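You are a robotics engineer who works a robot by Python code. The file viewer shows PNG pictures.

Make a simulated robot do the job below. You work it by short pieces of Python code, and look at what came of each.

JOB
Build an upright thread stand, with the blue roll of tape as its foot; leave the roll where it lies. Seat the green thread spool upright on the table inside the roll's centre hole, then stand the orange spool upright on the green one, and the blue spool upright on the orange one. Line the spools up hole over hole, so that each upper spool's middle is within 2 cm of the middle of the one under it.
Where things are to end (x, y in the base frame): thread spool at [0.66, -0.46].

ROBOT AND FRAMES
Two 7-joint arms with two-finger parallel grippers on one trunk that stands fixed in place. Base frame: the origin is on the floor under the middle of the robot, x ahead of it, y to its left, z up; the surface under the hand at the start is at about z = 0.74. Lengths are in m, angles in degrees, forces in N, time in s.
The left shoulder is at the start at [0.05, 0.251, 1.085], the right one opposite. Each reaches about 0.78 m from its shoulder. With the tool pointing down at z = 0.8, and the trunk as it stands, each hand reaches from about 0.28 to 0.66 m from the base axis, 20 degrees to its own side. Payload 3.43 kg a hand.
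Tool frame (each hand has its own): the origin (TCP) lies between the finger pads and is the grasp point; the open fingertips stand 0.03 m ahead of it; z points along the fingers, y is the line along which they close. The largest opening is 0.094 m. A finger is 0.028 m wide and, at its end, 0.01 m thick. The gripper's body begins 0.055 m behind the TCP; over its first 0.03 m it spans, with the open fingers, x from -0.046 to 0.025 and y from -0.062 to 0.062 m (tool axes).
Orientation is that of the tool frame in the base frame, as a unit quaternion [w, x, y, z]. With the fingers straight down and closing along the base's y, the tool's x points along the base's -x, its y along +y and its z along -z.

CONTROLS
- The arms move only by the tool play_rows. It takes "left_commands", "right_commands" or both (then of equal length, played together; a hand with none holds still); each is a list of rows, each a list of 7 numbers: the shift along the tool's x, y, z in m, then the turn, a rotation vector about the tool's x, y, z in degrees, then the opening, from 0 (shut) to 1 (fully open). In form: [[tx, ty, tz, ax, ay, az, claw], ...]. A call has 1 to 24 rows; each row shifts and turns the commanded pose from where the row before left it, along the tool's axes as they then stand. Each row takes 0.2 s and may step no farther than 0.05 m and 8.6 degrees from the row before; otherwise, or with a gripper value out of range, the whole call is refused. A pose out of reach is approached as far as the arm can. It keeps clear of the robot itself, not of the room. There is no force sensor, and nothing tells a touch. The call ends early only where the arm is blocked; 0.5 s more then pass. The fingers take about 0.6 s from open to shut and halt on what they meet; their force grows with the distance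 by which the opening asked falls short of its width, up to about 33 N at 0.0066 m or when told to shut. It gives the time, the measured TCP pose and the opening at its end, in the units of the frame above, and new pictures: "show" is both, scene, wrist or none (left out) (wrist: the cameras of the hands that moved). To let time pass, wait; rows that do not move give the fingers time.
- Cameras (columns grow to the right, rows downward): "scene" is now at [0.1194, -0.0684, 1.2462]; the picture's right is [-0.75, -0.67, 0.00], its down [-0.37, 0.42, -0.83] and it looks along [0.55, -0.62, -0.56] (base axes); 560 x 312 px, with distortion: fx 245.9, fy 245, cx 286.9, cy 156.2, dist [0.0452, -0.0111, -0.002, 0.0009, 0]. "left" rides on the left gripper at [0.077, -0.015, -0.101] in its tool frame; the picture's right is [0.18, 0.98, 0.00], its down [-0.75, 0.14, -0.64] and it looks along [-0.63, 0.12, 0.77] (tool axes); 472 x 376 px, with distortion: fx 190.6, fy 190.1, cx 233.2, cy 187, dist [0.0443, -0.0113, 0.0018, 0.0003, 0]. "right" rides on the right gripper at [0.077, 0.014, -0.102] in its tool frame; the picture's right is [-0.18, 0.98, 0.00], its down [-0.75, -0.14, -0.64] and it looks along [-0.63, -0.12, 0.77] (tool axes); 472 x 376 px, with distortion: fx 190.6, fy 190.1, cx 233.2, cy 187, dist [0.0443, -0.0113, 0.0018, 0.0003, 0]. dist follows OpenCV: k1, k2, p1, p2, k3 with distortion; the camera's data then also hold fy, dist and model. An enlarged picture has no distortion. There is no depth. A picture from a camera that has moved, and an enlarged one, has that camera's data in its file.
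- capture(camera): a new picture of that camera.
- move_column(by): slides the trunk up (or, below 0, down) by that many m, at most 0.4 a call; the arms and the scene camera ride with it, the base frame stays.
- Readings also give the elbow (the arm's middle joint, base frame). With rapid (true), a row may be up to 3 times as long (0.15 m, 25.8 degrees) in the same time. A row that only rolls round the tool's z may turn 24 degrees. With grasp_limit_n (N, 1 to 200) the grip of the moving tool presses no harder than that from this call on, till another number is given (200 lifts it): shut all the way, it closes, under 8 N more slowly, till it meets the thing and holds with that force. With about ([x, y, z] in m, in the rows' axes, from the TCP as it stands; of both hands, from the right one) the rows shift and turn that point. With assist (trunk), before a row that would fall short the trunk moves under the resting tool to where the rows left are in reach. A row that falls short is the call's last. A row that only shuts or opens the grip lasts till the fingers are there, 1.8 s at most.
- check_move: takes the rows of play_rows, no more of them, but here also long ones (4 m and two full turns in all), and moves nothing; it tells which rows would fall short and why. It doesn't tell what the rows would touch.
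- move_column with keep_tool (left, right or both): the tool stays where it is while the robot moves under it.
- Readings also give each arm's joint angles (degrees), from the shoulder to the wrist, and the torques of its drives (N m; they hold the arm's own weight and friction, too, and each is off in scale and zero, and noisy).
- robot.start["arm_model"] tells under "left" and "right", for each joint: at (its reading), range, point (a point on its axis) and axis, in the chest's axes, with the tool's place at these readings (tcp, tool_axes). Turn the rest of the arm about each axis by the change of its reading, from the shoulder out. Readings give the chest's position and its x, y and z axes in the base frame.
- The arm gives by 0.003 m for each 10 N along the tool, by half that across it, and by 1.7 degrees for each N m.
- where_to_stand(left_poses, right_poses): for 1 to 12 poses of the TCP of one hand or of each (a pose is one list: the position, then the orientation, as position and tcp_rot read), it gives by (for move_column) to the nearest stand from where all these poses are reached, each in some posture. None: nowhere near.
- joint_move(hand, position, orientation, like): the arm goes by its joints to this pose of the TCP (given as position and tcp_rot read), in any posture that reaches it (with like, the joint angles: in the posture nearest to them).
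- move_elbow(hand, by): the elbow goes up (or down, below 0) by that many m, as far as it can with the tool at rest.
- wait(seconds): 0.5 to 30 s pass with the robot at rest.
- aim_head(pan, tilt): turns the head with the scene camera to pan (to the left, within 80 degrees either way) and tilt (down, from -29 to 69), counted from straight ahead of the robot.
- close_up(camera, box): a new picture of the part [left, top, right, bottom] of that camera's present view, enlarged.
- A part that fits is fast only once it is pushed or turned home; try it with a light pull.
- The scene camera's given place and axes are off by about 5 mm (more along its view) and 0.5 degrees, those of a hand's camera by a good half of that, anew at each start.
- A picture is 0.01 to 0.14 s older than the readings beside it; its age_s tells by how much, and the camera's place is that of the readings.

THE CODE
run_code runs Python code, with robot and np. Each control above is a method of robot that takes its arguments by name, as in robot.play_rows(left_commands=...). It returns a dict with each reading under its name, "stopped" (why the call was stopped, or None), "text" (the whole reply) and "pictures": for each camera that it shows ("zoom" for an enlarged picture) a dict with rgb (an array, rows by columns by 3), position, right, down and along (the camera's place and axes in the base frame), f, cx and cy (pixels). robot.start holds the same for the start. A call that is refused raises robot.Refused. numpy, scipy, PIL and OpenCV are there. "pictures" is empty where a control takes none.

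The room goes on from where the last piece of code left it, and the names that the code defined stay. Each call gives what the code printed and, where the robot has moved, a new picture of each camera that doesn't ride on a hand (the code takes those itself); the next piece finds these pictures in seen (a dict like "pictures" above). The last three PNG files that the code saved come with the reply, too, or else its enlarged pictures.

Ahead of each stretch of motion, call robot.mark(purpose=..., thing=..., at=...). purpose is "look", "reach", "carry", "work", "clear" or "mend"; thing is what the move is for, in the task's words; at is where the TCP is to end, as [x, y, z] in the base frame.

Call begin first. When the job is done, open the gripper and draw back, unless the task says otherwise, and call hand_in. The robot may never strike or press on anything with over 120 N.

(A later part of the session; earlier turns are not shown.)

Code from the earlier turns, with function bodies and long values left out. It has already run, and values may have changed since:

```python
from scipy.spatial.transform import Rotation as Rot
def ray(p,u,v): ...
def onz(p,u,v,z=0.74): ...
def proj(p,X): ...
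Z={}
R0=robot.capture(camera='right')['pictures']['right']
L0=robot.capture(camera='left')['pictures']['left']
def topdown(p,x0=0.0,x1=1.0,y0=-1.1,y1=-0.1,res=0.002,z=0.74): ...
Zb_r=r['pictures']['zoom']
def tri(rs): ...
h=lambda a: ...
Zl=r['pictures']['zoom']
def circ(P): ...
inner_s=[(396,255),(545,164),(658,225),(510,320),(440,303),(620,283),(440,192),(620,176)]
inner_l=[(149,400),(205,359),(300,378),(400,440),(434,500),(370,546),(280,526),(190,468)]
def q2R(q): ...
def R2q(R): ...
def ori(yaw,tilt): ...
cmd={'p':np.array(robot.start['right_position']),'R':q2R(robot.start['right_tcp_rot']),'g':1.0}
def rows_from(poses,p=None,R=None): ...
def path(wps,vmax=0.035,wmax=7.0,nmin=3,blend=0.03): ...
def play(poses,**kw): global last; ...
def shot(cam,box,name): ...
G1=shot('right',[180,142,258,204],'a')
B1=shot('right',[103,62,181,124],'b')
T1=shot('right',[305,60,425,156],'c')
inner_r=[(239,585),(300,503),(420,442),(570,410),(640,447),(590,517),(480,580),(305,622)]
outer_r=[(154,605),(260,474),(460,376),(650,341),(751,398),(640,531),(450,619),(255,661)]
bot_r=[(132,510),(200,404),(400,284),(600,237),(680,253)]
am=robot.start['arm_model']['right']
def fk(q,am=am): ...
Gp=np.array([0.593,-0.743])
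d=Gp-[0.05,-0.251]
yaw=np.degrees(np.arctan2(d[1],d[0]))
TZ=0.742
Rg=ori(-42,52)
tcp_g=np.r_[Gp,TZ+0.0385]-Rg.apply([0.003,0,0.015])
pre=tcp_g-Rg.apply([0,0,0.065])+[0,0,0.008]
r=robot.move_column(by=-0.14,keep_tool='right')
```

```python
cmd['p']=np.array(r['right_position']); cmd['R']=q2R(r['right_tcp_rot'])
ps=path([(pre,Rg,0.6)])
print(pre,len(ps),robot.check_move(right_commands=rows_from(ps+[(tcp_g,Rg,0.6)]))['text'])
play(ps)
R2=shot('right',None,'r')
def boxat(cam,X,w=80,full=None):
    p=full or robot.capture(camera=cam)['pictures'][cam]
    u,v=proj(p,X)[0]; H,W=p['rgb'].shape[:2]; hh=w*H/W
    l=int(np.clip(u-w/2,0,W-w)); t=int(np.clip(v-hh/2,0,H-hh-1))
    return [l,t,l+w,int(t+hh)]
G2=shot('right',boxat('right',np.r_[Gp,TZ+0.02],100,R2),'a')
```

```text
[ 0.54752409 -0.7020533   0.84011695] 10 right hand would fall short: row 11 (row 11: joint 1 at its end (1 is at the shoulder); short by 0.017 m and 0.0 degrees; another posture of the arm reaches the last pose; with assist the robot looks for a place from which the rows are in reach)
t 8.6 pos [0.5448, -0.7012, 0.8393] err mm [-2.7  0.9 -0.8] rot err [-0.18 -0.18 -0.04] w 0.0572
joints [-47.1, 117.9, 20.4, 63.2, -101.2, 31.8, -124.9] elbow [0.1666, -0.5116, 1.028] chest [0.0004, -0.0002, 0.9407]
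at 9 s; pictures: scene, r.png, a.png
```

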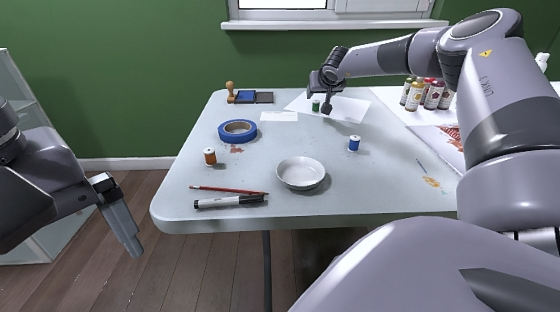

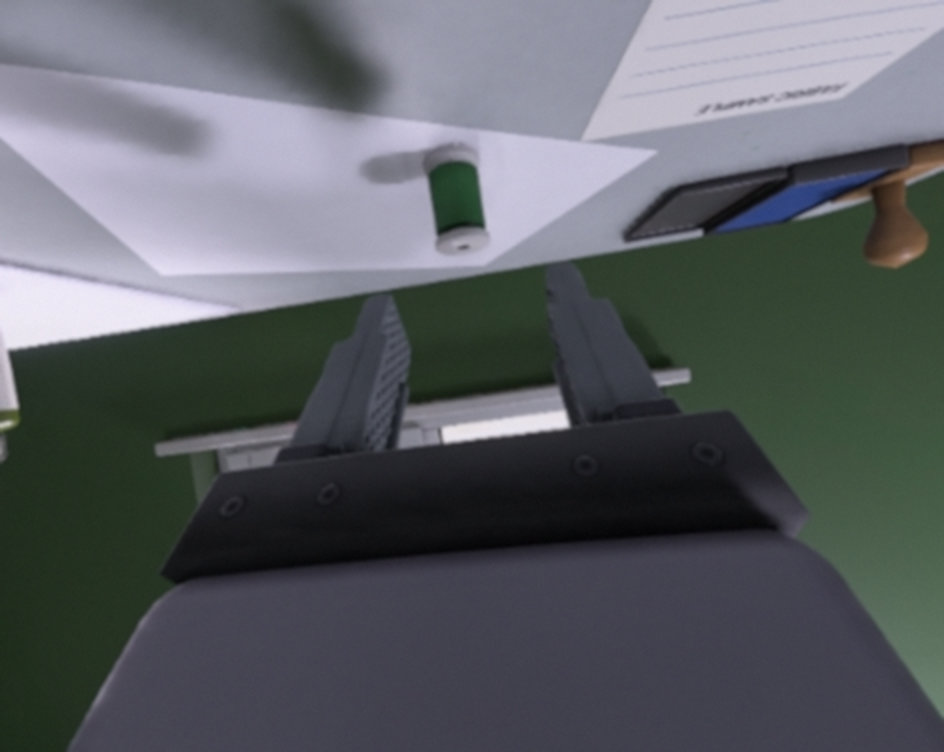

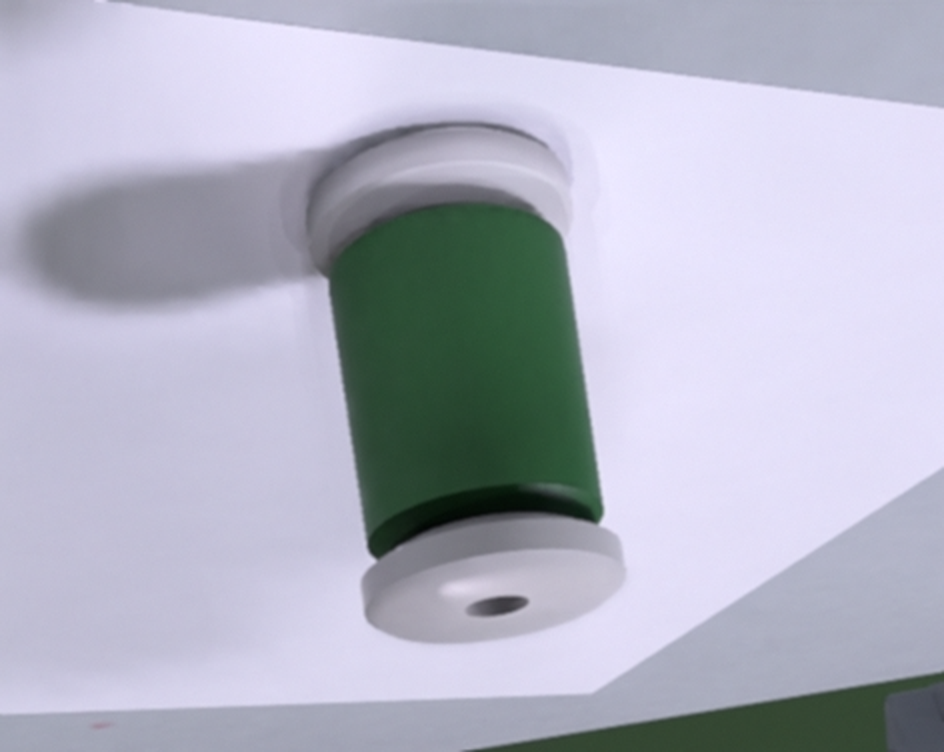

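```python
F2=shot('right',[172,110,302,213],'b')
def tool2base(res,X): return np.array(res['right_position'])+q2R(res['right_tcp_rot']).apply(X)
w=last['right_width']
for X in [(0.014,-w/2,0.03),(-0.014,-w/2,0.03),(0.014,w/2,0.03),(-0.014,w/2,0.03)]:
    print(X,(proj(F2,tool2base(last,X))[0]*2+0.5).round(1))
SG=shot('scene',[290,90,344,120],'c')
print('green top',tri([ray(G1,h(453),h(478)),ray(G2,h(497),h(605))]))
for zz in (0.78,0.785,0.79): print('green',onz(G2,h(497),h(605),zz), circ([onz(G2,h(u),h(v),zz) for u,v in [(365,612),(385,634),(440,643),(520,634),(590,607),(626,570)]]))
for zz in (0.74,0.745,0.75): print('green bot',zz,circ([onz(G2,h(u),h(v),zz) for u,v in [(307,212),(330,166),(390,134),(460,124),(520,134),(560,160)]]))
```

```text
(0.014, -0.0286, 0.03) [145.2 251.9]
(-0.014, -0.0286, 0.03) [222.2 466.9]
(0.014, 0.0286, 0.03) [698.8 154.6]
(-0.014, 0.0286, 0.03) [716.2 390. ]
green top (array([ 0.58077602, -0.73079689,  0.78977129]), [np.float64(0.0012705444174543402), np.float64(0.001270544417454306)])
green [ 0.60340291 -0.75640117  0.78      ] (array([ 0.6018, -0.7551]), np.float64(0.0147), np.float64(0.0009))
green [ 0.59190268 -0.74427204  0.785     ] (array([ 0.5905, -0.7431]), np.float64(0.0136), np.float64(0.0008))
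green [ 0.58040244 -0.73214292  0.79      ] (array([ 0.5791, -0.7311]), np.float64(0.0124), np.float64(0.0008))
green bot 0.74 (array([ 0.5955, -0.7485]), np.float64(0.0138), np.float64(0.0003))
green bot 0.745 (array([ 0.5889, -0.7415]), np.float64(0.0131), np.float64(0.0002))
green bot 0.75 (array([ 0.5823, -0.7345]), np.float64(0.0125), np.float64(0.0002))
at 9 s; pictures: b.png, c.png
```

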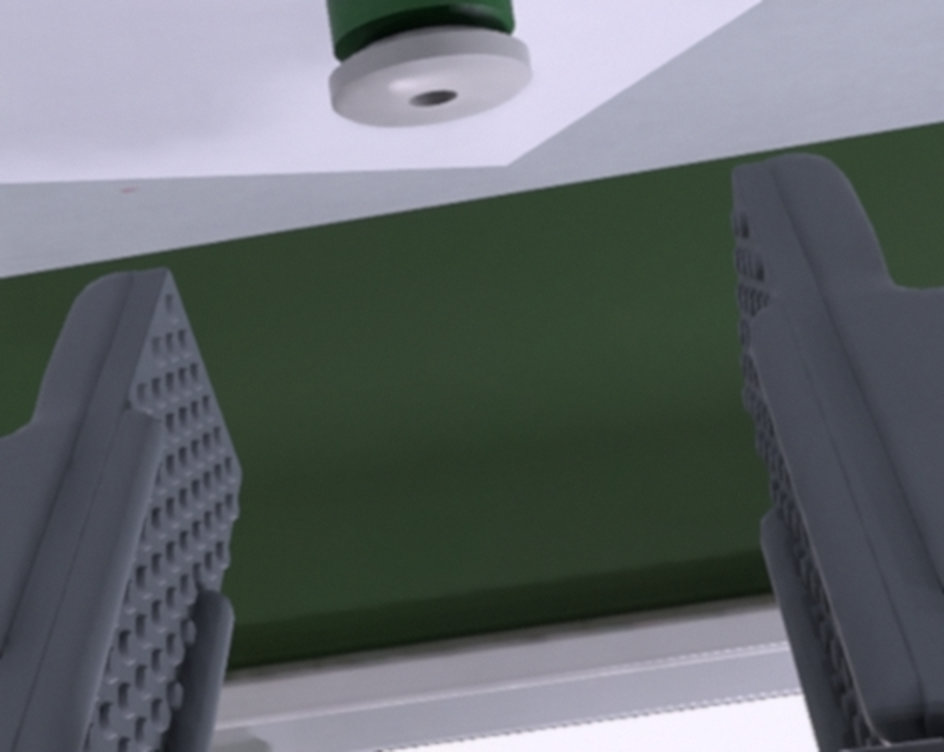

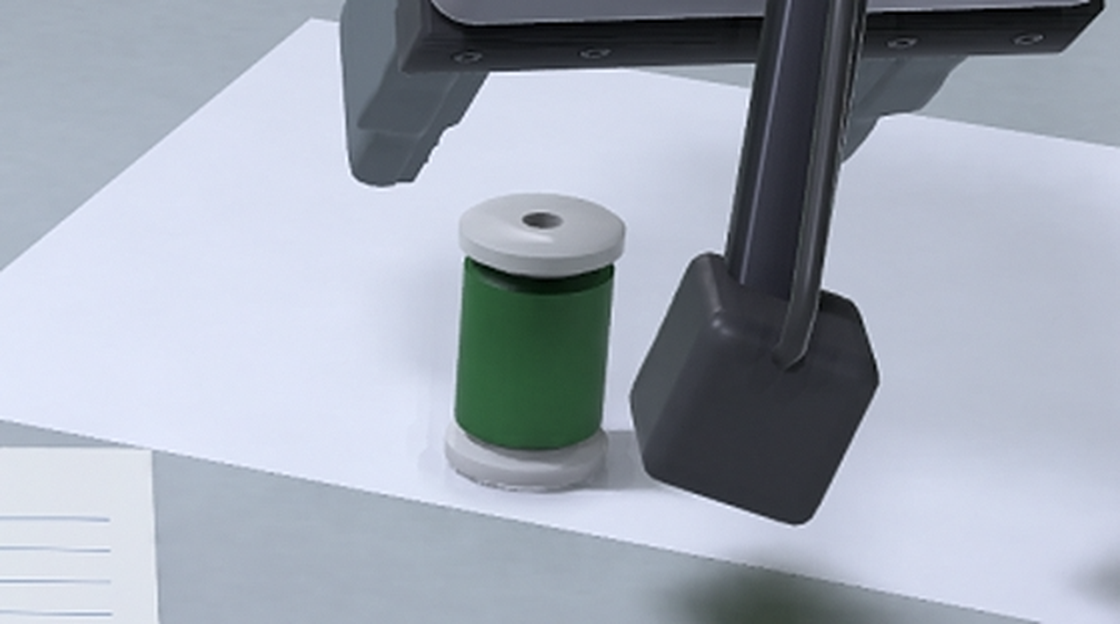

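```python
from scipy.optimize import least_squares
PR={}  # name:(init,sigma)
for c,st,sr in (('right',.003,.3),('scene',.006,.5),('left',.003,.3)):
    for i in range(3): PR[f'{c}t{i}']=(0,st); PR[f'{c}r{i}']=(0,np.radians(sr))
PR.update(tz=(0.742,.02),gx=(.593,.1),gy=(-.743,.1),gH=(.044,.02),gr=(.014,.01),bx=(.364,.1),by=(-.61,.1),bH=(.04,.02),br=(.014,.01),ox=(.595,.1),oy=(-.318,.1),oH=(.04,.02),orr=(.014,.01),
  tx=(.662,.1),ty=(-.457,.1),tH=(.024,.01),tri=(.038,.01),tro=(.055,.01),fw=(.014,.001),fz=(.03,.001),fo=(0.0005,.0007))
OBS=[]
def cproj(P,pic,cam,X):
    Rc=np.stack([pic['right'],pic['down'],pic['along']],1)
    c=(np.atleast_2d(X)-pic['position'])@Rc-[P[cam+'t0'],P[cam+'t1'],P[cam+'t2']]
    c=c@Rot.from_rotvec([P[cam+'r0'],P[cam+'r1'],P[cam+'r2']]).as_matrix()
    return np.stack([c[:,0]/c[:,2]*pic['f']+pic['cx'],c[:,1]/c[:,2]*pic['f']+pic['cy']],1)*2+0.5
def pt(pic,cam,uv,fn,s=2,tag=''): OBS.append(('p',pic,cam,np.array(uv,float),fn,s,tag))
def ci(pic,cam,uv,fn,s=2,tag=''): OBS.append(('c',pic,cam,np.array(uv,float),fn,s,tag))
TH=np.linspace(0,2*np.pi,73)
def resid1(P,o):
    k,pic,cam,uv,fn,s,tag=o
    if k=='p': return (cproj(P,pic,cam,np.array(fn(P)))[0]-uv)/s
    x,y,z,r=fn(P); C=cproj(P,pic,cam,np.stack([x+r*np.cos(TH),y+r*np.sin(TH),np.full(73,z)],1))
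    A=C[:-1];D=C[1:]-A; out=[]
    for q in uv:
        t=np.clip(((q-A)*D).sum(1)/(D*D).sum(1),0,1); e=q-A-t[:,None]*D; i=np.argmin((e*e).sum(1))
        out.append((D[i,0]*e[i,1]-D[i,1]*e[i,0])/np.linalg.norm(D[i]))
    return np.array(out)/s
SOL={}
def solve(verbose=True):
    global SOL
    K=list(PR); x0=np.array([SOL.get(k,PR[k][0]) for k in K]); m=np.array([PR[k][0] for k in K]); sg=np.array([PR[k][1] for k in K])
    def f(x):
        P=dict(zip(K,x)); return np.concatenate([resid1(P,o) for o in OBS]+[(x-m)/sg])
    s=least_squares(f,x0,x_scale=np.minimum(sg,0.003),loss='soft_l1',max_nfev=60); SOL=dict(zip(K,s.x))
    sd=np.sqrt(np.diag(np.linalg.inv(s.jac.T@s.jac)))
    print('; '.join(f'{k}={v:.4f}±{e*1000:.1f}' for k,v,e in zip(K,s.x,sd) if not k.startswith('s_')))
    if verbose: print([(o[6],float(np.abs(resid1(SOL,o)*o[5]).max().round(1))) for o in OBS])
RN={'g':'gr','b':'br','o':'orr'}
topf=lambda n:(lambda P:(P[n+'x'],P[n+'y'],P['tz']+P[n+'H']))
topc=lambda n:(lambda P:(P[n+'x'],P[n+'y'],P['tz']+P[n+'H'],P[RN[n]]))
botc=lambda n:(lambda P:(P[n+'x'],P[n+'y'],P['tz'],P[RN[n]]))
pt(G1,'right',(453,478),topf('g'),tag='G1t'); pt(G2,'right',(497,605),topf('g'),tag='G2t'); pt(SG,'scene',(542,220),topf('g'),tag='SGt')
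ci(G1,'right',[(384,476),(450,500),(521,467),(410,494),(495,491)],topc('g'),4,'G1tc'); ci(G1,'right',[(373,298),(400,265),(440,256),(485,263),(506,287)],botc('g'),4,'G1b')
ci(G2,'right',[(365,612),(385,634),(440,643),(520,634),(590,607),(626,570)],topc('g'),4,'G2tc'); ci(G2,'right',[(307,212),(330,166),(390,134),(460,124),(520,134),(560,160)],botc('g'),4,'G2b')
ci(SG,'scene',[(446,455),(470,481),(530,492),(580,486),(605,468)],botc('g'),4,'SGb')
pt(B1,'right',(468,566),topf('b'),tag='B1t'); pt(Zb_r,'right',(337,273),topf('b'),tag='B0t'); pt(Z['blue'],'scene',(570,191),topf('b'),tag='SBt')
ci(B1,'right',[(299,522),(340,592),(420,640),(520,658),(600,635),(630,585)],topc('b'),4,'B1tc'); ci(B1,'right',[(332,165),(365,115),(440,96),(530,118),(600,168),(640,240)],botc('b'),4,'B1b')
ci(Z['blue'],'scene',[(457,380),(480,412),(550,434),(600,422),(619,400)],botc('b'),4,'SBb')
pt(Z['orange'],'scene',(507,241),topf('o'),tag='SOt'); pt(Zl,'left',(685,377),topf('o'),tag='LOt')
ci(Z['orange'],'scene',[(418,262),(520,186),(599,235),(450,205)],topc('o'),4,'SOtc'); ci(Z['orange'],'scene',[(457,455),(525,496),(590,476),(633,420),(480,484)],botc('o'),4,'SOb')
tin=lambda P:(P['tx'],P['ty'],P['tz']+P['tH'],P['tri']); tout=lambda P:(P['tx'],P['ty'],P['tz']+P['tH'],P['tro']); tbot=lambda P:(P['tx'],P['ty'],P['tz'],P['tro'])
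ci(Z['tape'],'scene',inner_s,tin,4,'Sti'); ci(Zl,'left',inner_l,tin,4,'Lti'); ci(T1,'right',inner_r,tin,4,'Rti'); ci(T1,'right',outer_r,tout,4,'Rto'); ci(T1,'right',bot_r,tbot,4,'Rtb')
def stain(n,obs):
    X=onz(obs[0][0],h(obs[0][2][0]),h(obs[0][2][1]),0.742); PR[f's_{n}x']=(X[0],.1); PR[f's_{n}y']=(X[1],.1)
    for pic,cam,uv in obs: pt(pic,cam,uv,lambda P,n=n:(P[f's_{n}x'],P[f's_{n}y'],P['tz']),2,'s'+n)
for i,(a,b,c) in enumerate([((751,192),(741,80),(545,379)),((791,137),(748,125),(557,356)),((891,51),(719,188),(594,337))]):
    stain(f'r{i}',[(T1,'right',a),(Z['orange'],'scene',b),(Zl,'left',c)])
stain('b0',[(B1,'right',(749,59)),(Zb_r,'right',(439,71))])
stain('b1',[(B1,'right',(849,452)),(Zb_r,'right',(438,303)),(Z['blue'],'scene',(351,258))])
stain('b2',[(B1,'right',(228,337)),(Zb_r,'right',(289,186)),(Z['blue'],'scene',(697,328))])
stain('b3',[(B1,'right',(732,297)),(Zb_r,'right',(439,255)),(Z['blue'],'scene',(409,339))])
stain('pc',[(G1,'right',(546,596)),(G2,'right',(593,692)),(SG,'scene',(311,18))])
OBS[:]=[o for o in OBS if o[6]!='sb0']
stain('b4',[(B1,'right',(749,59)),(Zb_r,'right',(493,217)),(Z['blue'],'scene',(379,443))])
res2=last
for uv,sx,sy in (((166,268),1,-1),((241,474),-1,-1),((733,168),1,1)):
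    pt(F2,'right',uv,lambda P,sx=sx,sy=sy:tool2base(res2,(sx*P['fw'],sy*(res2['right_width']/2+P['fo']),P['fz'])),2,'fing')
solve()
```

```text
rightt0=-0.0020±0.2; rightr0=-0.0124±1.6; rightt1=-0.0027±1.0; rightr1=-0.0051±1.1; rightt2=0.0023±0.7; rightr2=0.0018±1.6; scenet0=0.0028±2.2; scener0=0.0044±3.2; scenet1=0.0048±2.7; scener1=-0.0045±2.8; scenet2=0.0044±2.0; scener2=-0.0069±1.6; leftt0=0.0013±2.4; leftr0=0.0009±4.5; leftt1=-0.0021±2.7; leftr1=0.0036±3.9; leftt2=0.0017±3.2; leftr2=-0.0024±4.7; tz=0.7381±1.4; gx=0.5980±1.4; gy=-0.7549±1.5; gH=0.0433±0.4; gr=0.0142±0.3; bx=0.3669±0.5; by=-0.6145±1.0; bH=0.0419±0.5; br=0.0140±0.2; ox=0.5950±1.5; oy=-0.3193±0.9; oH=0.0419±0.8; orr=0.0140±0.3; tx=0.6685±1.7; ty=-0.4612±0.8; tH=0.0247±0.5; tri=0.0380±0.3; tro=0.0561±0.5; fw=0.0133±0.2; fz=0.0288±1.6; fo=-0.0000±0.3
[('G1t', 0.8), ('G2t', 3.7), ('SGt', 0.5), ('G1tc', 5.1), ('G1b', 2.1), ('G2tc', 3.9), ('G2b', 3.0), ('SGb', 2.8), ('B1t', 1.9), ('B0t', 1.7), ('SBt', 2.3), ('B1tc', 5.0), ('B1b', 1.4), ('SBb', 3.7), ('SOt', 0.0), ('LOt', 2.9), ('SOtc', 4.0), ('SOb', 1.8), ('Sti', 3.9), ('Lti', 3.2), ('Rti', 1.2), ('Rto', 4.7), ('Rtb', 3.4), ('sr0', 0.1), ('sr0', 0.5), ('sr0', 0.6), ('sr1', 0.3), ('sr1', 0.2), ('sr1', 0.7), ('sr2', 0.2), ('sr2', 0.2), ('sr2', 0.7), ('sb1', 0.1), ('sb1', 0.5), ('sb1', 0.3), ('sb2', 0.5), ('sb2', 1.3), ('sb2', 1.1), ('sb3', 0.5), ('sb3', 1.8), ('sb3', 0.5), ('spc', 1.4), ('spc', 3.7), ('spc', 1.2), ('sb4', 0.5), ('sb4', 0.5), ('sb4', 1.5), ('fing', 0.3), ('fing', 0.5), ('fing', 0.3)]
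at 9 s; pictures: none, as the robot has not moved
```

```python
from scipy.optimize import minimize
T0=Rot.from_matrix(np.array(am['tool_axes']).T)
AX=np.array(am['axis']); AX/=np.linalg.norm(AX,axis=1)[:,None]; PT=np.array(am['point']); AT=np.array(am['at']); RG=np.array(am['range'])
def rod(a,t):
    K=np.array([[0,-a[2],a[1]],[a[2],0,-a[0]],[-a[1],a[0],0]]); return np.eye(3)+np.sin(t)*K+(1-np.cos(t))*K@K
T0m=T0.as_matrix()
def FK(q):
    R=np.eye(3);t=np.zeros(3);pts=[]
    for i in range(7):
        pts.append(R@PT[i]+t); Ri=rod(AX[i],np.radians(q[i]-AT[i])); t=t+R@(PT[i]-Ri@PT[i]); R=R@Ri
    return R@np.array(am['tcp'])+t,R@T0m,np.array(pts)
qn=np.array(last['right_joint angles']); print(FK(qn)[0]+last['chest position'],last['right_position'])
def IK(p,R,cz,q0,qp,wt):
    Rm=R.as_matrix()
    def f(q):
        a,b,_=FK(q); E=b@Rm.T
        return np.r_[(a+[0,0,cz]-p)*1000,np.array([E[2,1]-E[1,2],E[0,2]-E[2,0],E[1,0]-E[0,1]])*100,(q-qp)*wt]
    s=least_squares(f,q0,max_nfev=80); return s.x,np.linalg.norm(s.fun[:6])
gtop=np.array([SOL['gx'],SOL['gy'],SOL['tz']+SOL['gH']-0.0015])
for t in (55,58,62):
  for cz in (0.94,0.88,0.82):
    R=ori(-42,t); p=gtop-R.apply([0,0,0.018])
    q,e=IK(p,R,cz,qn,np.zeros(7),np.array([.01,0,0,0,0,0,0])); print('green',t,cz,q.round(0),round(e,2))
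for t in (32,55):
  for cz in (0.94,0.88,0.82):
    R=ori(-19,t); p=np.array([0.665,-0.46,0.78])-R.apply([0,0,0.018])
    q,e=IK(p,R,cz,qn,np.zeros(7),np.array([.01,0,0,0,0,0,0])); print('tape',t,cz,q.round(0),round(e,2))
R=ori(-42,55); p=gtop-R.apply([0,0,0.018])
print(p,robot.check_move(right_commands=rows_from(path([(p,R,0.55)],vmax=0.015)))['text'])
R=ori(-42,60); p=gtop-R.apply([0,0,0.018])
print(p,robot.check_move(right_commands=rows_from(path([(p,R,0.55)],vmax=0.015)))['text'])
```

```text
[ 0.54607405 -0.70188188  0.83849025] [0.5448, -0.7012, 0.8393]
green 55 0.94 [ -75.  134.    4.   31.  -25.   16. -169.] 0.01
green 55 0.88 [ -67.  132.   13.   32.  -45.   24. -162.] 0.01
green 55 0.82 [ -62.  136.    0.   26.  -25.   30. -173.] 0.01
green 58 0.94 [ -73.  135.    0.   35.  -29.   10. -162.] 0.0
green 58 0.88 [ -63.  134.    0.   37.  -36.   16. -161.] 0.0
green 58 0.82 [ -58.  133.    7.   34.  -45.   25. -162.] 0.01
green 62 0.94 [ -72.  134.    0.   40.  -76.    4. -116.] 0.0
green 62 0.88 [ -61.  133.    0.   42.  -60.   10. -139.] 0.0
green 62 0.82 [ -55.  134.    0.   40.  -50.   17. -153.] 0.0
tape 32 0.94 [ -60.  159.    0.   54.  -17.   33. -171.] 0.0
tape 32 0.88 [ -55.  156.    7.   52.  -28.   42. -167.] 0.01
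tape 32 0.82 [ -52.  155.   13.   45.  -32.   52. -167.] 0.0
tape 55 0.94 [ -54.  156.   -0.   78. -145.   12.  -46.] 0.0
tape 55 0.88 [ -47.  153.    4.   78. -109.   14.  -87.] 0.01
tape 55 0.82 [ -40.  157.    0.   76.  -72.   13. -121.] 0.0
[ 0.58701046 -0.74502046  0.79020522] right hand would fall short: row 6, 7 (row 6: joint 1 at its end (1 is at the shoulder); short by 0.013 m and 0.0 degrees; another posture of the arm reaches the last pose; with assist the robot looks for a place from which the rows are in reach)
[ 0.58638345 -0.7444559   0.78888084] right hand would fall short: row 6, 7 (row 6: joint 1 at its end (1 is at the shoulder); short by 0.008 m and 1.0 degrees; another posture of the arm reaches the last pose; with assist the robot looks for a place from which the rows are in reach)
at 9 s; pictures: scene
```

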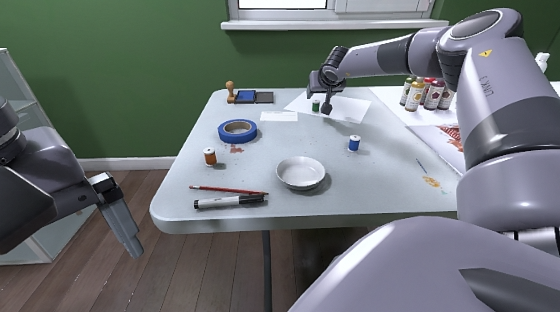

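```python
cz=0.941
Rg=ori(-42,55); tcp_g=gtop-Rg.apply([0,0,0.018])
def evalpath(qa,qb):
    out=[]
    for s in np.linspace(0,1,9):
        a,b,pts=FK(qa+(qb-qa)*s); a=a+[0,0,cz]; tip=a+b@[0.014,0,0.03]; camp=a+b@[0.077,0.014,-0.102]
        out.append(np.r_[a,tip[2],camp[2],pts[3][2]+cz])
    return np.array(out)
np.set_printoptions(suppress=True,linewidth=150)
for back,up in ((0.07,0.01),(0.11,0.02),(0.16,0.03),(0.2,0.03)):
  p=tcp_g+np.array([-0.743,0.669,0])*back*0.82+[0,0,0.04+up]
  for j1 in (20,35,50,65):
    q,e=IK(p,Rg,cz,np.array([j1,60,-30,80,-90,40,-120.]),np.array([j1,0,0,0,0,0,0]),np.array([.02,0,0,0,0,0,0]))
    E=evalpath(qn,q); print(p.round(3),q.round(0),round(e,2),'mid',E[4].round(2),'min tip,cam,elbow',E[:,3:].min(0).round(3))
for j1 in (50,60,70,80,90):
    q,e=IK(tcp_g,Rg,cz,np.array([j1,50,-30,40,-90,20,-120.]),np.array([j1,0,0,0,0,0,0]),np.array([.02,0,0,0,0,0,0])); print('grasp',q.round(0),round(e,2),FK(q)[2][3]+[0,0,cz])
```

```text
[ 0.544 -0.707  0.84 ] [  46.   53.   -0.   64. -158.   65. -161.] 0.01 mid [ 0.41 -0.83  0.84  0.81  0.84  0.92] min tip,cam,elbow [0.778 0.805 0.83 ]
[ 0.544 -0.707  0.84 ] [  46.   53.   -0.   64. -158.   65. -161.] 0.0 mid [ 0.41 -0.83  0.84  0.81  0.84  0.92] min tip,cam,elbow [0.778 0.805 0.83 ]
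[ 0.544 -0.707  0.84 ] [  50.   65.  -23.   65. -145.   59. -149.] 0.0 mid [ 0.41 -0.82  0.84  0.81  0.84  0.95] min tip,cam,elbow [0.776 0.807 0.868]
[ 0.544 -0.707  0.84 ] [  65.   72.  -52.   65. -135.   53. -141.] 0.0 mid [ 0.4  -0.83  0.83  0.8   0.83  0.96] min tip,cam,elbow [0.766 0.801 0.904]
[ 0.52  -0.685  0.85 ] [ -31.  121.   -0.   77. -112.   28. -107.] 0.01 mid [ 0.54 -0.69  0.85  0.82  0.84  1.04] min tip,cam,elbow [0.809 0.84  1.026]
[ 0.52  -0.685  0.85 ] [  37.   59.   -0.   77. -153.   70. -153.] 0.0 mid [ 0.42 -0.79  0.84  0.81  0.84  0.94] min tip,cam,elbow [0.791 0.821 0.83 ]
[ 0.52  -0.685  0.85 ] [  50.   76.  -35.   77. -138.   59. -137.] 0.0 mid [ 0.42 -0.79  0.85  0.82  0.85  0.97] min tip,cam,elbow [0.793 0.825 0.899]
[ 0.52  -0.685  0.85 ] [  65.   79.  -56.   77. -134.   56. -133.] 0.0 mid [ 0.41 -0.8   0.84  0.81  0.84  0.98] min tip,cam,elbow [0.785 0.82  0.92 ]
[ 0.49  -0.657  0.86 ] [ -14.  109.   -0.   90. -124.   43. -109.] 0.01 mid [ 0.51 -0.69  0.85  0.82  0.85  1.04] min tip,cam,elbow [0.809 0.84  1.026]
[ 0.49  -0.657  0.86 ] [  35.   83.  -24.   90. -136.   63. -129.] 0.0 mid [ 0.44 -0.75  0.85  0.82  0.86  0.99] min tip,cam,elbow [0.809 0.84  0.915]
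[ 0.49  -0.657  0.86 ] [  50.   85.  -42.   90. -135.   61. -127.] 0.0 mid [ 0.43 -0.76  0.86  0.83  0.86  1.  ] min tip,cam,elbow [0.809 0.84  0.928]
[ 0.49  -0.657  0.86 ] [  65.   86.  -58.   90. -134.   59. -126.] 0.0 mid [ 0.42 -0.77  0.86  0.83  0.86  1.  ] min tip,cam,elbow [0.805 0.839 0.935]
[ 0.465 -0.635  0.86 ] [  20.   95.  -19.   99. -132.   58. -117.] 0.0 mid [ 0.47 -0.71  0.86  0.83  0.86  1.02] min tip,cam,elbow [0.809 0.84  0.965]
[ 0.465 -0.635  0.86 ] [  35.   93.  -32.   99. -133.   60. -119.] 0.0 mid [ 0.45 -0.72  0.86  0.83  0.86  1.02] min tip,cam,elbow [0.809 0.84  0.954]
[ 0.465 -0.635  0.86 ] [  50.   92.  -46.   99. -134.   61. -119.] 0.0 mid [ 0.44 -0.74  0.86  0.83  0.86  1.01] min tip,cam,elbow [0.809 0.84  0.949]
[ 0.465 -0.635  0.86 ] [  65.   92.  -60.   99. -134.   61. -120.] 0.0 mid [ 0.42 -0.75  0.86  0.83  0.86  1.01] min tip,cam,elbow [0.809 0.84  0.946]
grasp [  64.   45.   -0.   31. -166.   46. -174.] 0.0 [ 0.2491575  -0.45974162  0.8650698 ]
grasp [  60.   55.  -34.   39.   26.  -38. -148.] 0.0 [ 0.21558791 -0.48709721  0.86453356]
grasp [  70.   51.  -47.   31.   25.  -44. -143.] 0.0 [ 0.2401153  -0.47431171  0.88627968]
grasp [  80.   62.  -92.   43.   29.  -28. -109.] 0.0 [ 0.20466017 -0.50457028  0.91277724]
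grasp [-72. 133.   1.  41.  30.  -3. -45.] 0.03 [ 0.24916643 -0.4684376   0.98635988]
at 9 s; pictures: none, as the robot has not moved
```

```python
def IK(p,R,cz,q0,qp,wt):
    Rm=R.as_matrix()
    def f(q):
        a,b,_=FK(q)
        return np.r_[(a+[0,0,cz]-p)*1000,(b-Rm).ravel()*100,(q-qp)*wt]
    s=least_squares(f,q0,max_nfev=80); return s.x,np.linalg.norm(s.fun[:12])
pB=np.array([0.505,-0.671,0.862])
qB,e=IK(pB,Rg,cz,np.array([50,80,-40,85,-136,60,-130.]),np.array([55,0,0,0,0,0,0]),np.array([.02,0,0,0,0,0,0])); print(qB.round(1),e)
print(evalpath(qn,qB).round(3))
for name,p,R in (('grasp',tcp_g,Rg),('tape',np.array([0.665,-0.46,0.78])-ori(-19,55).apply([0,0,0.018]),ori(-19,55)),('tape-28',np.array([0.665,-0.46,0.78])-ori(-28,55).apply([0,0,0.018]),ori(-28,55))):
  for j1 in (60,70,80,90,100):
    q,e=IK(p,R,cz,qB,np.array([j1,0,0,0,0,0,0]),np.array([.02,0,0,0,0,0,0])); print(name,q.round(0),round(e,2),(FK(q)[2][3]+[0,0,cz]).round(3))
S1=seen['scene']; print('bottles',onz(S1,412,110,0.74),onz(S1,432,112,0.74))
```

```text
[  55.    81.3  -43.8   83.2 -134.9   60.2 -131.7] 1.7356741592720404e-13
[[ 0.546 -0.702  0.839  0.809  0.84   1.026]
 [ 0.503 -0.74   0.865  0.836  0.862  1.031]
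 [ 0.464 -0.765  0.873  0.844  0.869  1.024]
 [ 0.435 -0.778  0.867  0.838  0.865  1.009]
 [ 0.422 -0.777  0.854  0.825  0.855  0.988]
 [ 0.425 -0.764  0.841  0.811  0.844  0.965]
 [ 0.443 -0.741  0.834  0.805  0.838  0.944]
 [ 0.471 -0.709  0.84   0.811  0.841  0.927]
 [ 0.505 -0.671  0.862  0.833  0.857  0.919]]
grasp [  64.   45.   -0.   31. -166.   46. -174.] 0.0 [ 0.249 -0.46   0.865]
grasp [  70.   54.  -45.   31. -136.   40. -160.] 0.0 [ 0.229 -0.484  0.891]
grasp [  80.   57.  -78.   31. -117.   35. -154.] 0.0 [ 0.225 -0.491  0.914]
grasp [  90.   57. -106.   31. -100.   30. -151.] 0.0 [ 0.227 -0.491  0.935]
grasp [ 100.   53. -140.   31.  -74.   23. -151.] 0.0 [ 0.237 -0.483  0.958]
tape [  60.   51.  -50.   78. -147.   57. -136.] 0.0 [ 0.228 -0.474  0.853]
tape [  70.   55.  -67.   78. -142.   53. -128.] 0.0 [ 0.227 -0.485  0.885]
tape [  80.   57.  -83.   78. -139.   49. -122.] 0.0 [ 0.228 -0.489  0.912]
tape [  90.   57.  -98.   78. -136.   46. -117.] 0.0 [ 0.23  -0.489  0.938]
tape [ 100.   55. -114.   78. -133.   41. -111.] 0.0 [ 0.234 -0.484  0.965]
tape-28 [  60.   47.  -48.   77. -156.   66. -127.] 0.0 [ 0.242 -0.458  0.845]
tape-28 [  70.   51.  -66.   77. -150.   62. -119.] 0.0 [ 0.241 -0.471  0.88 ]
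tape-28 [  80.   53.  -82.   77. -145.   58. -113.] 0.0 [ 0.243 -0.477  0.91 ]
tape-28 [  90.   53.  -98.   77. -140.   54. -107.] 0.0 [ 0.245 -0.477  0.938]
tape-28 [ 100.   51. -114.   77. -136.   50. -101.] 0.0 [ 0.249 -0.471  0.968]
bottles [ 0.34279779 -0.9985241   0.74      ] [ 0.28414676 -1.02498362  0.74      ]
at 9 s; pictures: none, as the robot has not moved
```

```python
robot.mark(purpose='mend',thing='arm posture, to reach the green thread spool',at=[float(x) for x in pB])
r=robot.joint_move(hand='right',position=[float(x) for x in pB],orientation=R2q(Rg),like=[float(x) for x in qB]); print(r['text'])
last=r; cmd['p']=pB.copy(); cmd['R']=Rg
ps=path([(tcp_g-Rg.apply([0,0,0.04]),Rg,0.55),(tcp_g,Rg,0.55)],vmax=0.025)
print(robot.check_move(right_commands=rows_from(ps))['text'])
R3=shot('right',None,'r')
G3=shot('right',boxat('right',gtop-[0,0,0.02],80,R3),'a')
print(cproj(SOL,G3,'right',np.array(topf('g')(SOL))))
```

```text
t: 12.5
left_position: [0.3418, -0.0311, 0.9131]
left_tcp_rot: [0.0, -0.001, 1.0, 0.0]
left_width: 0.0939
left_joint angles: [116.2, 4.7, -87.6, 92.3, -63.7, 93.1, -90.9]
left_joint torques: [9.72, 3.65, 5.46, -1.54, 0.03, 0.02, -0.12]
left_elbow: [0.3182, 0.2542, 1.0775]
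right_position: [0.5052, -0.6707, 0.8623]
right_tcp_rot: [0.432, 0.317, 0.828, -0.165]
right_width: 0.0572
right_joint angles: [50.3, 80.8, -38.9, 83.4, -135.9, 60.1, -131.8]
right_joint torques: [7.81, 9.35, 6.84, 0.32, -0.5, -0.6, -0.11]
right_elbow: [0.1064, -0.5425, 0.9196]
trunk travel left (down, up): [-0.16, 0.272]
chest position: [-0.0007, 0.0001, 0.9462]
chest axes: [[1.0, 0.0, 0.0], [0.0, 1.0, 0.0], [0.0, 0.0, 1.0]]
head pan, tilt: [-48.3, 33.8]
every row is in reach
[[538.34074305 568.51847015]]
at 13 s; pictures: scene, r.png, a.png
```

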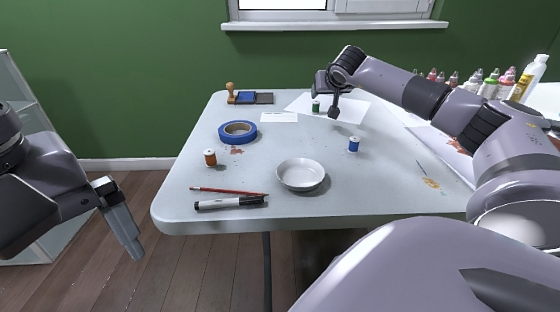

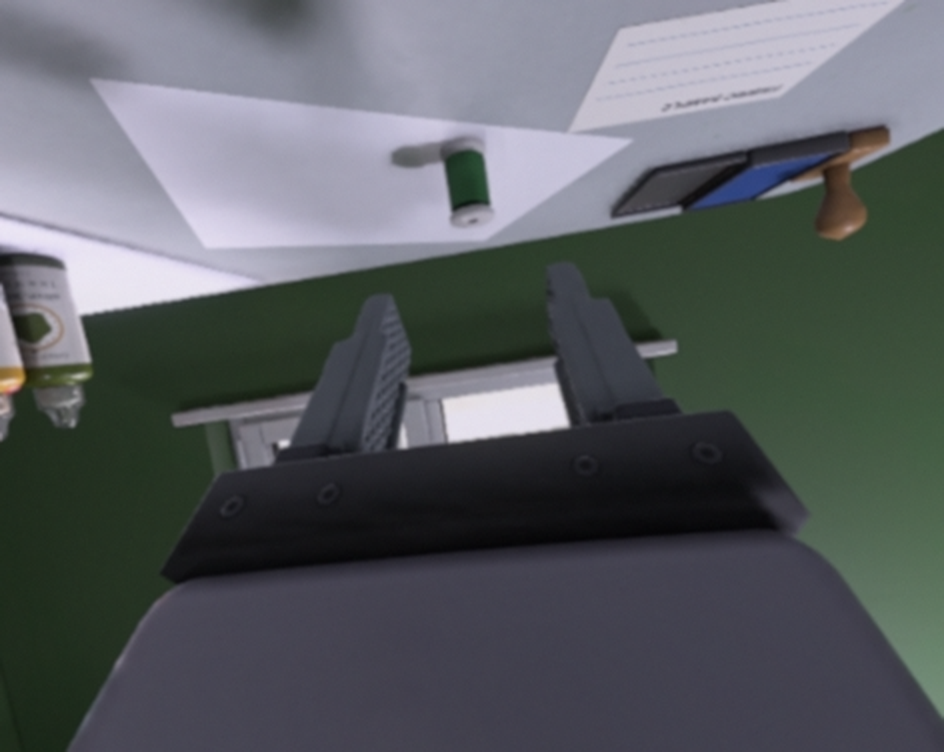

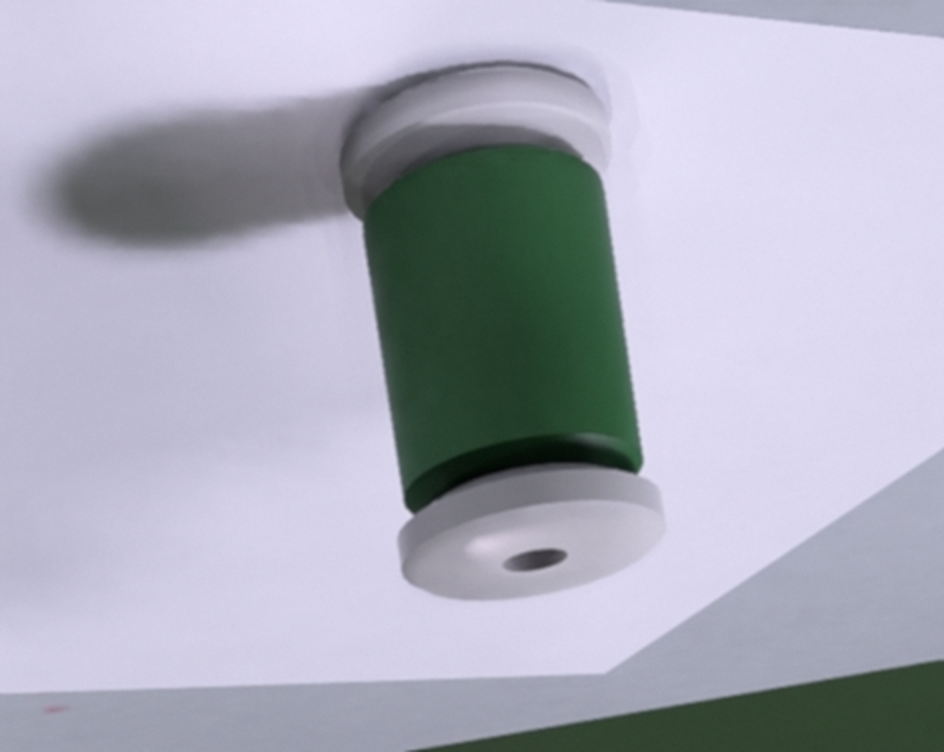

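```python
pt(G3,'right',(535,560),topf('g'),3,tag='G3t')
ci(G3,'right',[(402,570),(425,592),(480,601),(560,592),(630,562),(666,520)],topc('g'),4,'G3tc'); ci(G3,'right',[(341,160),(360,112),(420,75),(500,61),(560,68),(598,93)],botc('g'),4,'G3b')
pt(G3,'right',(607,673),lambda P:(P['s_pcx'],P['s_pcy'],P['tz']),3,'spc')
solve(False)
gtop=np.array([SOL['gx'],SOL['gy'],SOL['tz']+SOL['gH']-0.0015])
tcp_g=gtop-Rg.apply([0,0,0.018]); print(tcp_g)
robot.mark(purpose='reach',thing='green thread spool',at=[float(x) for x in tcp_g])
play(path([(tcp_g-Rg.apply([0,0,0.04]),Rg,0.55),(tcp_g,Rg,0.55)],vmax=0.022,blend=0.015))
R4=shot('right',None,'r')
G4=shot('right',[162,90,312,210],'a')
print(cproj(SOL,G4,'right',np.array(topf('g')(SOL))))
```

```text
rightt0=-0.0018±0.2; rightr0=-0.0141±1.7; rightt1=-0.0038±0.7; rightr1=-0.0065±1.1; rightt2=0.0038±0.6; rightr2=0.0014±1.5; scenet0=0.0030±2.2; scener0=0.0055±3.4; scenet1=0.0059±2.7; scener1=-0.0047±2.7; scenet2=0.0057±2.1; scener2=-0.0065±1.5; leftt0=0.0011±2.4; leftr0=0.0009±4.5; leftt1=-0.0021±2.6; leftr1=0.0039±4.0; leftt2=0.0019±3.3; leftr2=-0.0025±4.7; tz=0.7364±1.1; gx=0.5998±1.2; gy=-0.7571±1.3; gH=0.0434±0.4; gr=0.0144±0.2; bx=0.3680±0.5; by=-0.6159±0.9; bH=0.0419±0.5; br=0.0140±0.2; ox=0.5965±1.5; oy=-0.3204±0.9; oH=0.0420±0.8; orr=0.0141±0.3; tx=0.6702±1.7; ty=-0.4627±0.8; tH=0.0248±0.5; tri=0.0381±0.3; tro=0.0562±0.5; fw=0.0133±0.2; fz=0.0299±0.9; fo=-0.0002±0.2
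[ 0.58883381 -0.74722946  0.78857522]
t 14.6 pos [0.5883, -0.7483, 0.7901] err mm [-0.5 -1.1  1.5] rot err [0.07 0.03 0.28] w 0.0521
joints [70.0, 52.2, -41.6, 26.5, -137.4, 38.8, -163.8] elbow [0.237, -0.4778, 0.8953] chest [0.0004, 0.0004, 0.9492]
[[472.32988876 488.20742998]]
at 15 s; pictures: scene, r.png, a.png
```

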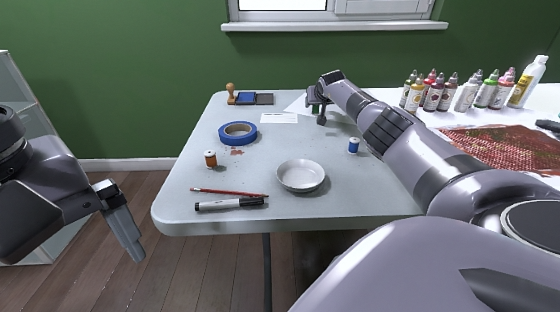

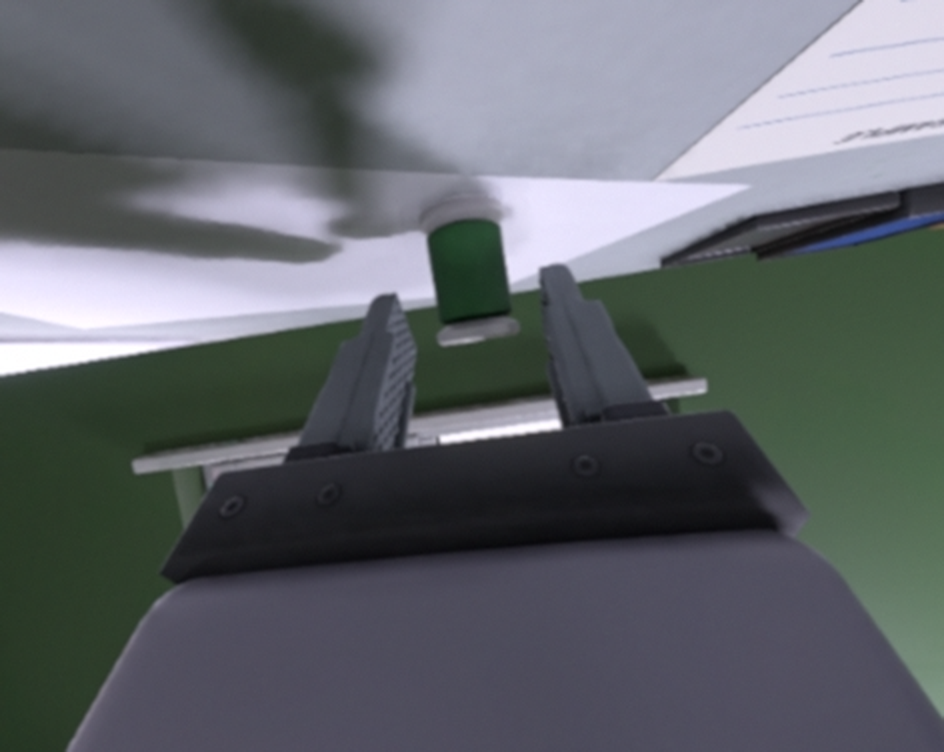

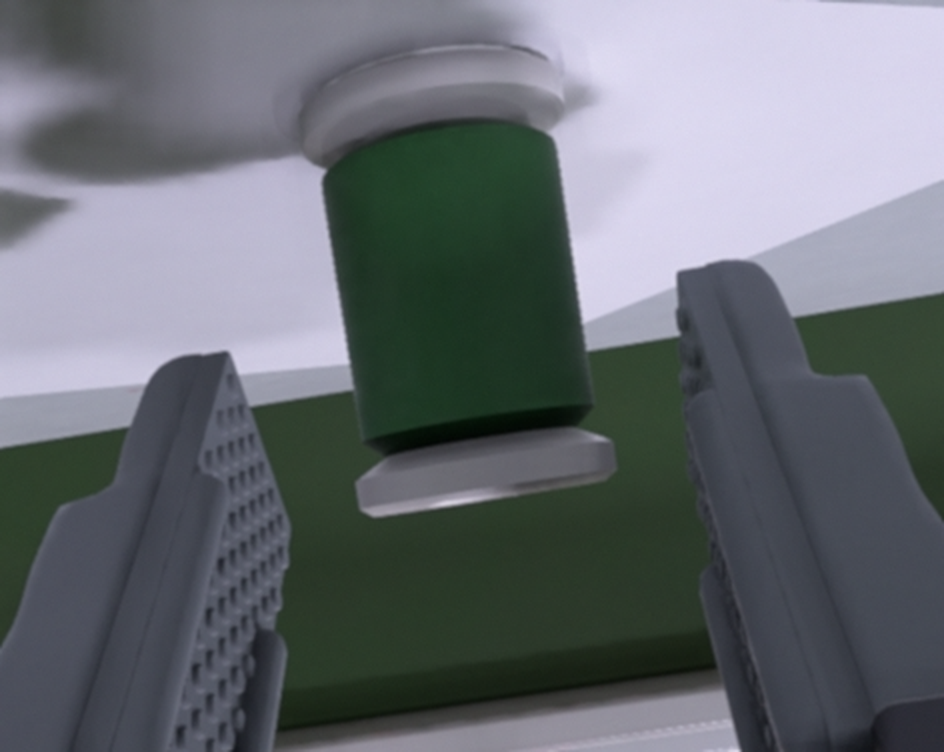

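```python
def cray(pic,cam,uv,P=None):
    P=P or SOL
    Rc=np.stack([pic['right'],pic['down'],pic['along']],1)
    o=pic['position']+Rc@[P[cam+'t0'],P[cam+'t1'],P[cam+'t2']]
    d=Rc@Rot.from_rotvec([P[cam+'r0'],P[cam+'r1'],P[cam+'r2']]).as_matrix()@[(h(uv[0])-pic['cx'])/pic['f'],(h(uv[1])-pic['cy'])/pic['f'],1]
    return o,d/np.linalg.norm(d)
def base2tool(res,X): return q2R(res['right_tcp_rot']).inv().apply(X-np.array(res['right_position']))
def from_edges(pic,cam,a,b,r):
    o,d1=cray(pic,cam,a);_,d2=cray(pic,cam,b); m=(d1+d2)/np.linalg.norm(d1+d2)
    return o+m*r/np.sin(np.arccos(d1@d2)/2)
for rr in (0.014,0.0144):
    X=from_edges(G4,'right',(357,497),(616,460),rr); print(rr,X.round(4),base2tool(last,X).round(4))
    X=from_edges(G4,'right',(300,135),(564,97),rr); print('  bottom',X.round(4),base2tool(last,X).round(4))
w=last['right_width']
for sx,sy in ((1,-1),(-1,-1),(1,1)): print(cproj(SOL,G4,'right',tool2base(last,(sx*SOL['fw'],sy*(w/2+SOL['fo']),SOL['fz']))))
```

```text
0.014 [ 0.5948 -0.7494  0.779 ] [0.0059 0.0035 0.0109]
  bottom [ 0.5954 -0.75    0.7405] [0.0369 0.0035 0.0338]
0.0144 [ 0.5974 -0.7521  0.779 ] [0.0038 0.0032 0.014 ]
  bottom [ 0.598  -0.7527  0.7393] [0.0357 0.0032 0.0375]
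[[228.39680468 374.79868665]]
[[289.83271708 548.28478053]]
[[666.19941046 299.24265753]]
at 15 s; pictures: none, as the robot has not moved
```

```python
r=robot.capture(camera='right'); print(r['text'], r.keys())
st=robot.start; R0t=q2R(st['right_tcp_rot'])
camR=lambda pic: Rot.from_matrix(np.stack([pic['right'],pic['down'],pic['along']],1))
MR=R0t.inv()*camR(R0); MP=R0t.inv().apply(R0['position']-np.array(st['right_position'])); print(MR.as_matrix().round(4),MP)
def toolpose(pic):
    R=camR(pic)*MR.inv(); return pic['position']-R.apply(MP),R
for nm,pic,res in (('F2',F2,res2),('G4',G4,last),('now',r['pictures']['right'],last)):
    p,R=toolpose(pic); print(nm,p.round(4),res['right_position'],(R*q2R(res['right_tcp_rot']).inv()).as_rotvec(degrees=True).round(2))
```

```text
taken dict_keys(['stopped', 'text', 'taken', 'pictures'])
[[-0.1844 -0.7546 -0.6297]
 [ 0.9829 -0.1409 -0.1189]
 [ 0.001  -0.6408  0.7677]] [ 0.07769364  0.0125     -0.10325559]
F2 [ 0.5485 -0.7017  0.8404] [0.5448, -0.7012, 0.8393] [-0.01 -0.11  0.05]
G4 [ 0.5913 -0.7466  0.7888] [0.5883, -0.7483, 0.7901] [-0.08 -0.1   0.01]
now [ 0.5913 -0.7466  0.7888] [0.5883, -0.7483, 0.7901] [-0.08 -0.1   0.01]
at 15 s; pictures: none, as the robot has not moved
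```

```python
MP=np.array([0.077,0.014,-0.102]); MM=MR.as_matrix()
def intool(pic):
    q=dict(pic); q.update(position=MP,right=MM[:,0],down=MM[:,1],along=MM[:,2],pose=None); return q
POSES={}
def posekey(pic,cam):
    if 'pose' in pic: return pic['pose']
    k=(cam,)+tuple(np.round(pic['position'],4))
    if k not in POSES:
        n=f's_pose{len(POSES)}_'; POSES[k]=n
        for i in range(3): PR[n+f't{i}']=(0,0.0008); PR[n+f'r{i}']=(0,np.radians(0.07))
    pic['pose']=POSES[k]; return pic['pose']
def cproj(P,pic,cam,X):
    n=posekey(pic,cam)
    t=np.array([P[cam+f't{i}']+(P.get(n+f't{i}',0) if n else 0) for i in range(3)]); rv=np.array([P[cam+f'r{i}']+(P.get(n+f'r{i}',0) if n else 0) for i in range(3)])
    Rc=np.stack([pic['right'],pic['down'],pic['along']],1)
    c=(np.atleast_2d(X)-pic['position'])@Rc-t
    c=c+np.cross(c,rv)
    return np.stack([c[:,0]/c[:,2]*pic['f']+pic['cx'],c[:,1]/c[:,2]*pic['f']+pic['cy']],1)*2+0.5
OBS[:]=[o for o in OBS if o[6]!='fing']
def fing(pic,w,lst):
    q=intool(pic)
    for uv,sx,sy in lst: pt(q,'right',uv,lambda P,sx=sx,sy=sy:(sx*P['fw'],sy*(w/2+P['fo']),P['fz']),2,'fing')
fing(F2,0.0572,(((166,268),1,-1),((241,474),-1,-1),((733,168),1,1)))
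fing(G4,0.0521,(((229,352),1,-1),((290,530),-1,-1),((678,272),1,1)))
ci(G4,'right',[(300,120),(330,80),(400,55),(470,43),(530,48),(556,68)],botc('g'),4,'G4b')
pt(G4,'right',(488,495),topf('g'),3,tag='G4t')
for o in OBS: posekey(o[1],o[2])
solve()
for rr in (0.014,0.0144):
    print(rr,from_edges(intool(G4),'right',(357,497),(616,460),rr).round(4),from_edges(intool(G4),'right',(300,135),(564,97),rr).round(4))
```

```text
rightt0=-0.0015±0.4; rightr0=-0.0055±2.6; rightt1=-0.0004±0.8; rightr1=-0.0029±2.5; rightt2=0.0006±1.3; rightr2=0.0030±2.0; scenet0=0.0018±2.8; scener0=-0.0024±3.6; scenet1=-0.0001±2.8; scener1=-0.0036±3.6; scenet2=0.0030±3.2; scener2=-0.0072±2.4; leftt0=0.0014±2.6; leftr0=0.0008±4.5; leftt1=-0.0017±2.5; leftr1=0.0038±4.0; leftt2=0.0017±3.2; leftr2=-0.0012±4.3; tz=0.7402±1.1; gx=0.5941±1.6; gy=-0.7489±1.8; gH=0.0426±0.4; gr=0.0139±0.2; bx=0.3656±1.1; by=-0.6119±1.2; bH=0.0419±0.5; br=0.0139±0.2; ox=0.5935±1.9; oy=-0.3175±1.4; oH=0.0420±0.8; orr=0.0140±0.4; tx=0.6661±2.2; ty=-0.4588±1.3; tH=0.0244±0.5; tri=0.0378±0.4; tro=0.0559±0.5; fw=0.0136±0.2; fz=0.0297±1.0; fo=0.0009±0.3
[('G1t', 0.7), ('G2t', 3.0), ('SGt', 1.4), ('G1tc', 3.9), ('G1b', 2.2), ('G2tc', 4.9), ('G2b', 3.5), ('SGb', 1.7), ('B1t', 2.4), ('B0t', 0.6), ('SBt', 2.6), ('B1tc', 5.0), ('B1b', 1.2), ('SBb', 4.1), ('SOt', 0.3), ('LOt', 1.6), ('SOtc', 4.2), ('SOb', 2.0), ('Sti', 3.6), ('Lti', 2.5), ('Rti', 1.5), ('Rto', 5.7), ('Rtb', 2.7), ('sr0', 0.0), ('sr0', 0.4), ('sr0', 0.5), ('sr1', 0.2), ('sr1', 0.2), ('sr1', 0.6), ('sr2', 0.4), ('sr2', 0.2), ('sr2', 0.8), ('sb1', 0.1), ('sb1', 0.5), ('sb1', 0.3), ('sb2', 0.4), ('sb2', 1.1), ('sb2', 1.0), ('sb3', 0.4), ('sb3', 1.1), ('sb3', 0.6), ('spc', 0.6), ('spc', 0.2), ('spc', 0.3), ('sb4', 0.8), ('sb4', 0.6), ('sb4', 2.0), ('G3t', 3.7), ('G3tc', 4.6),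 ('G3b', 2.2), ('spc', 0.6), ('fing', 0.5), ('fing', 1.0), ('fing', 1.2), ('fing', 1.1), ('fing', 0.5), ('fing', 1.7), ('G4b', 2.2), ('G4t', 1.0)]
0.014 [0.005  0.0026 0.0066] [0.0363 0.0026 0.0291]
0.0144 [0.003  0.0023 0.0097] [0.0351 0.0024 0.0328]
at 15 s; pictures: none, as the robot has not moved
```

```python
fwd=lambda yaw: np.array([np.cos(np.radians(yaw)),np.sin(np.radians(yaw)),0])
p1=cmd['p']+Rg.apply([0,0.0025,0])-0.007*fwd(-42)
robot.mark(purpose='reach',thing='green thread spool',at=[float(x) for x in p1])
p0=cmd['p'].copy()
play([((p0+p1)/2,Rg,0.5),(p1,Rg,0.45),(p1,Rg,0.40),(p1,Rg,0.0)],grasp_limit_n=14)
G5=shot('right',[162,90,312,210],'a')
```

```text
t 16.4 pos [0.5852, -0.741, 0.7889] err mm [-0.1 -0.3  0.3] rot err [0.02 0.05 0.14] w 0.0273
joints [66.2, 55.0, -41.9, 34.0, -138.7, 41.1, -158.1] elbow [0.2218, -0.4888, 0.8888] chest [0.0004, 0.0004, 0.9492]
at 16 s; pictures: scene, a.png
```

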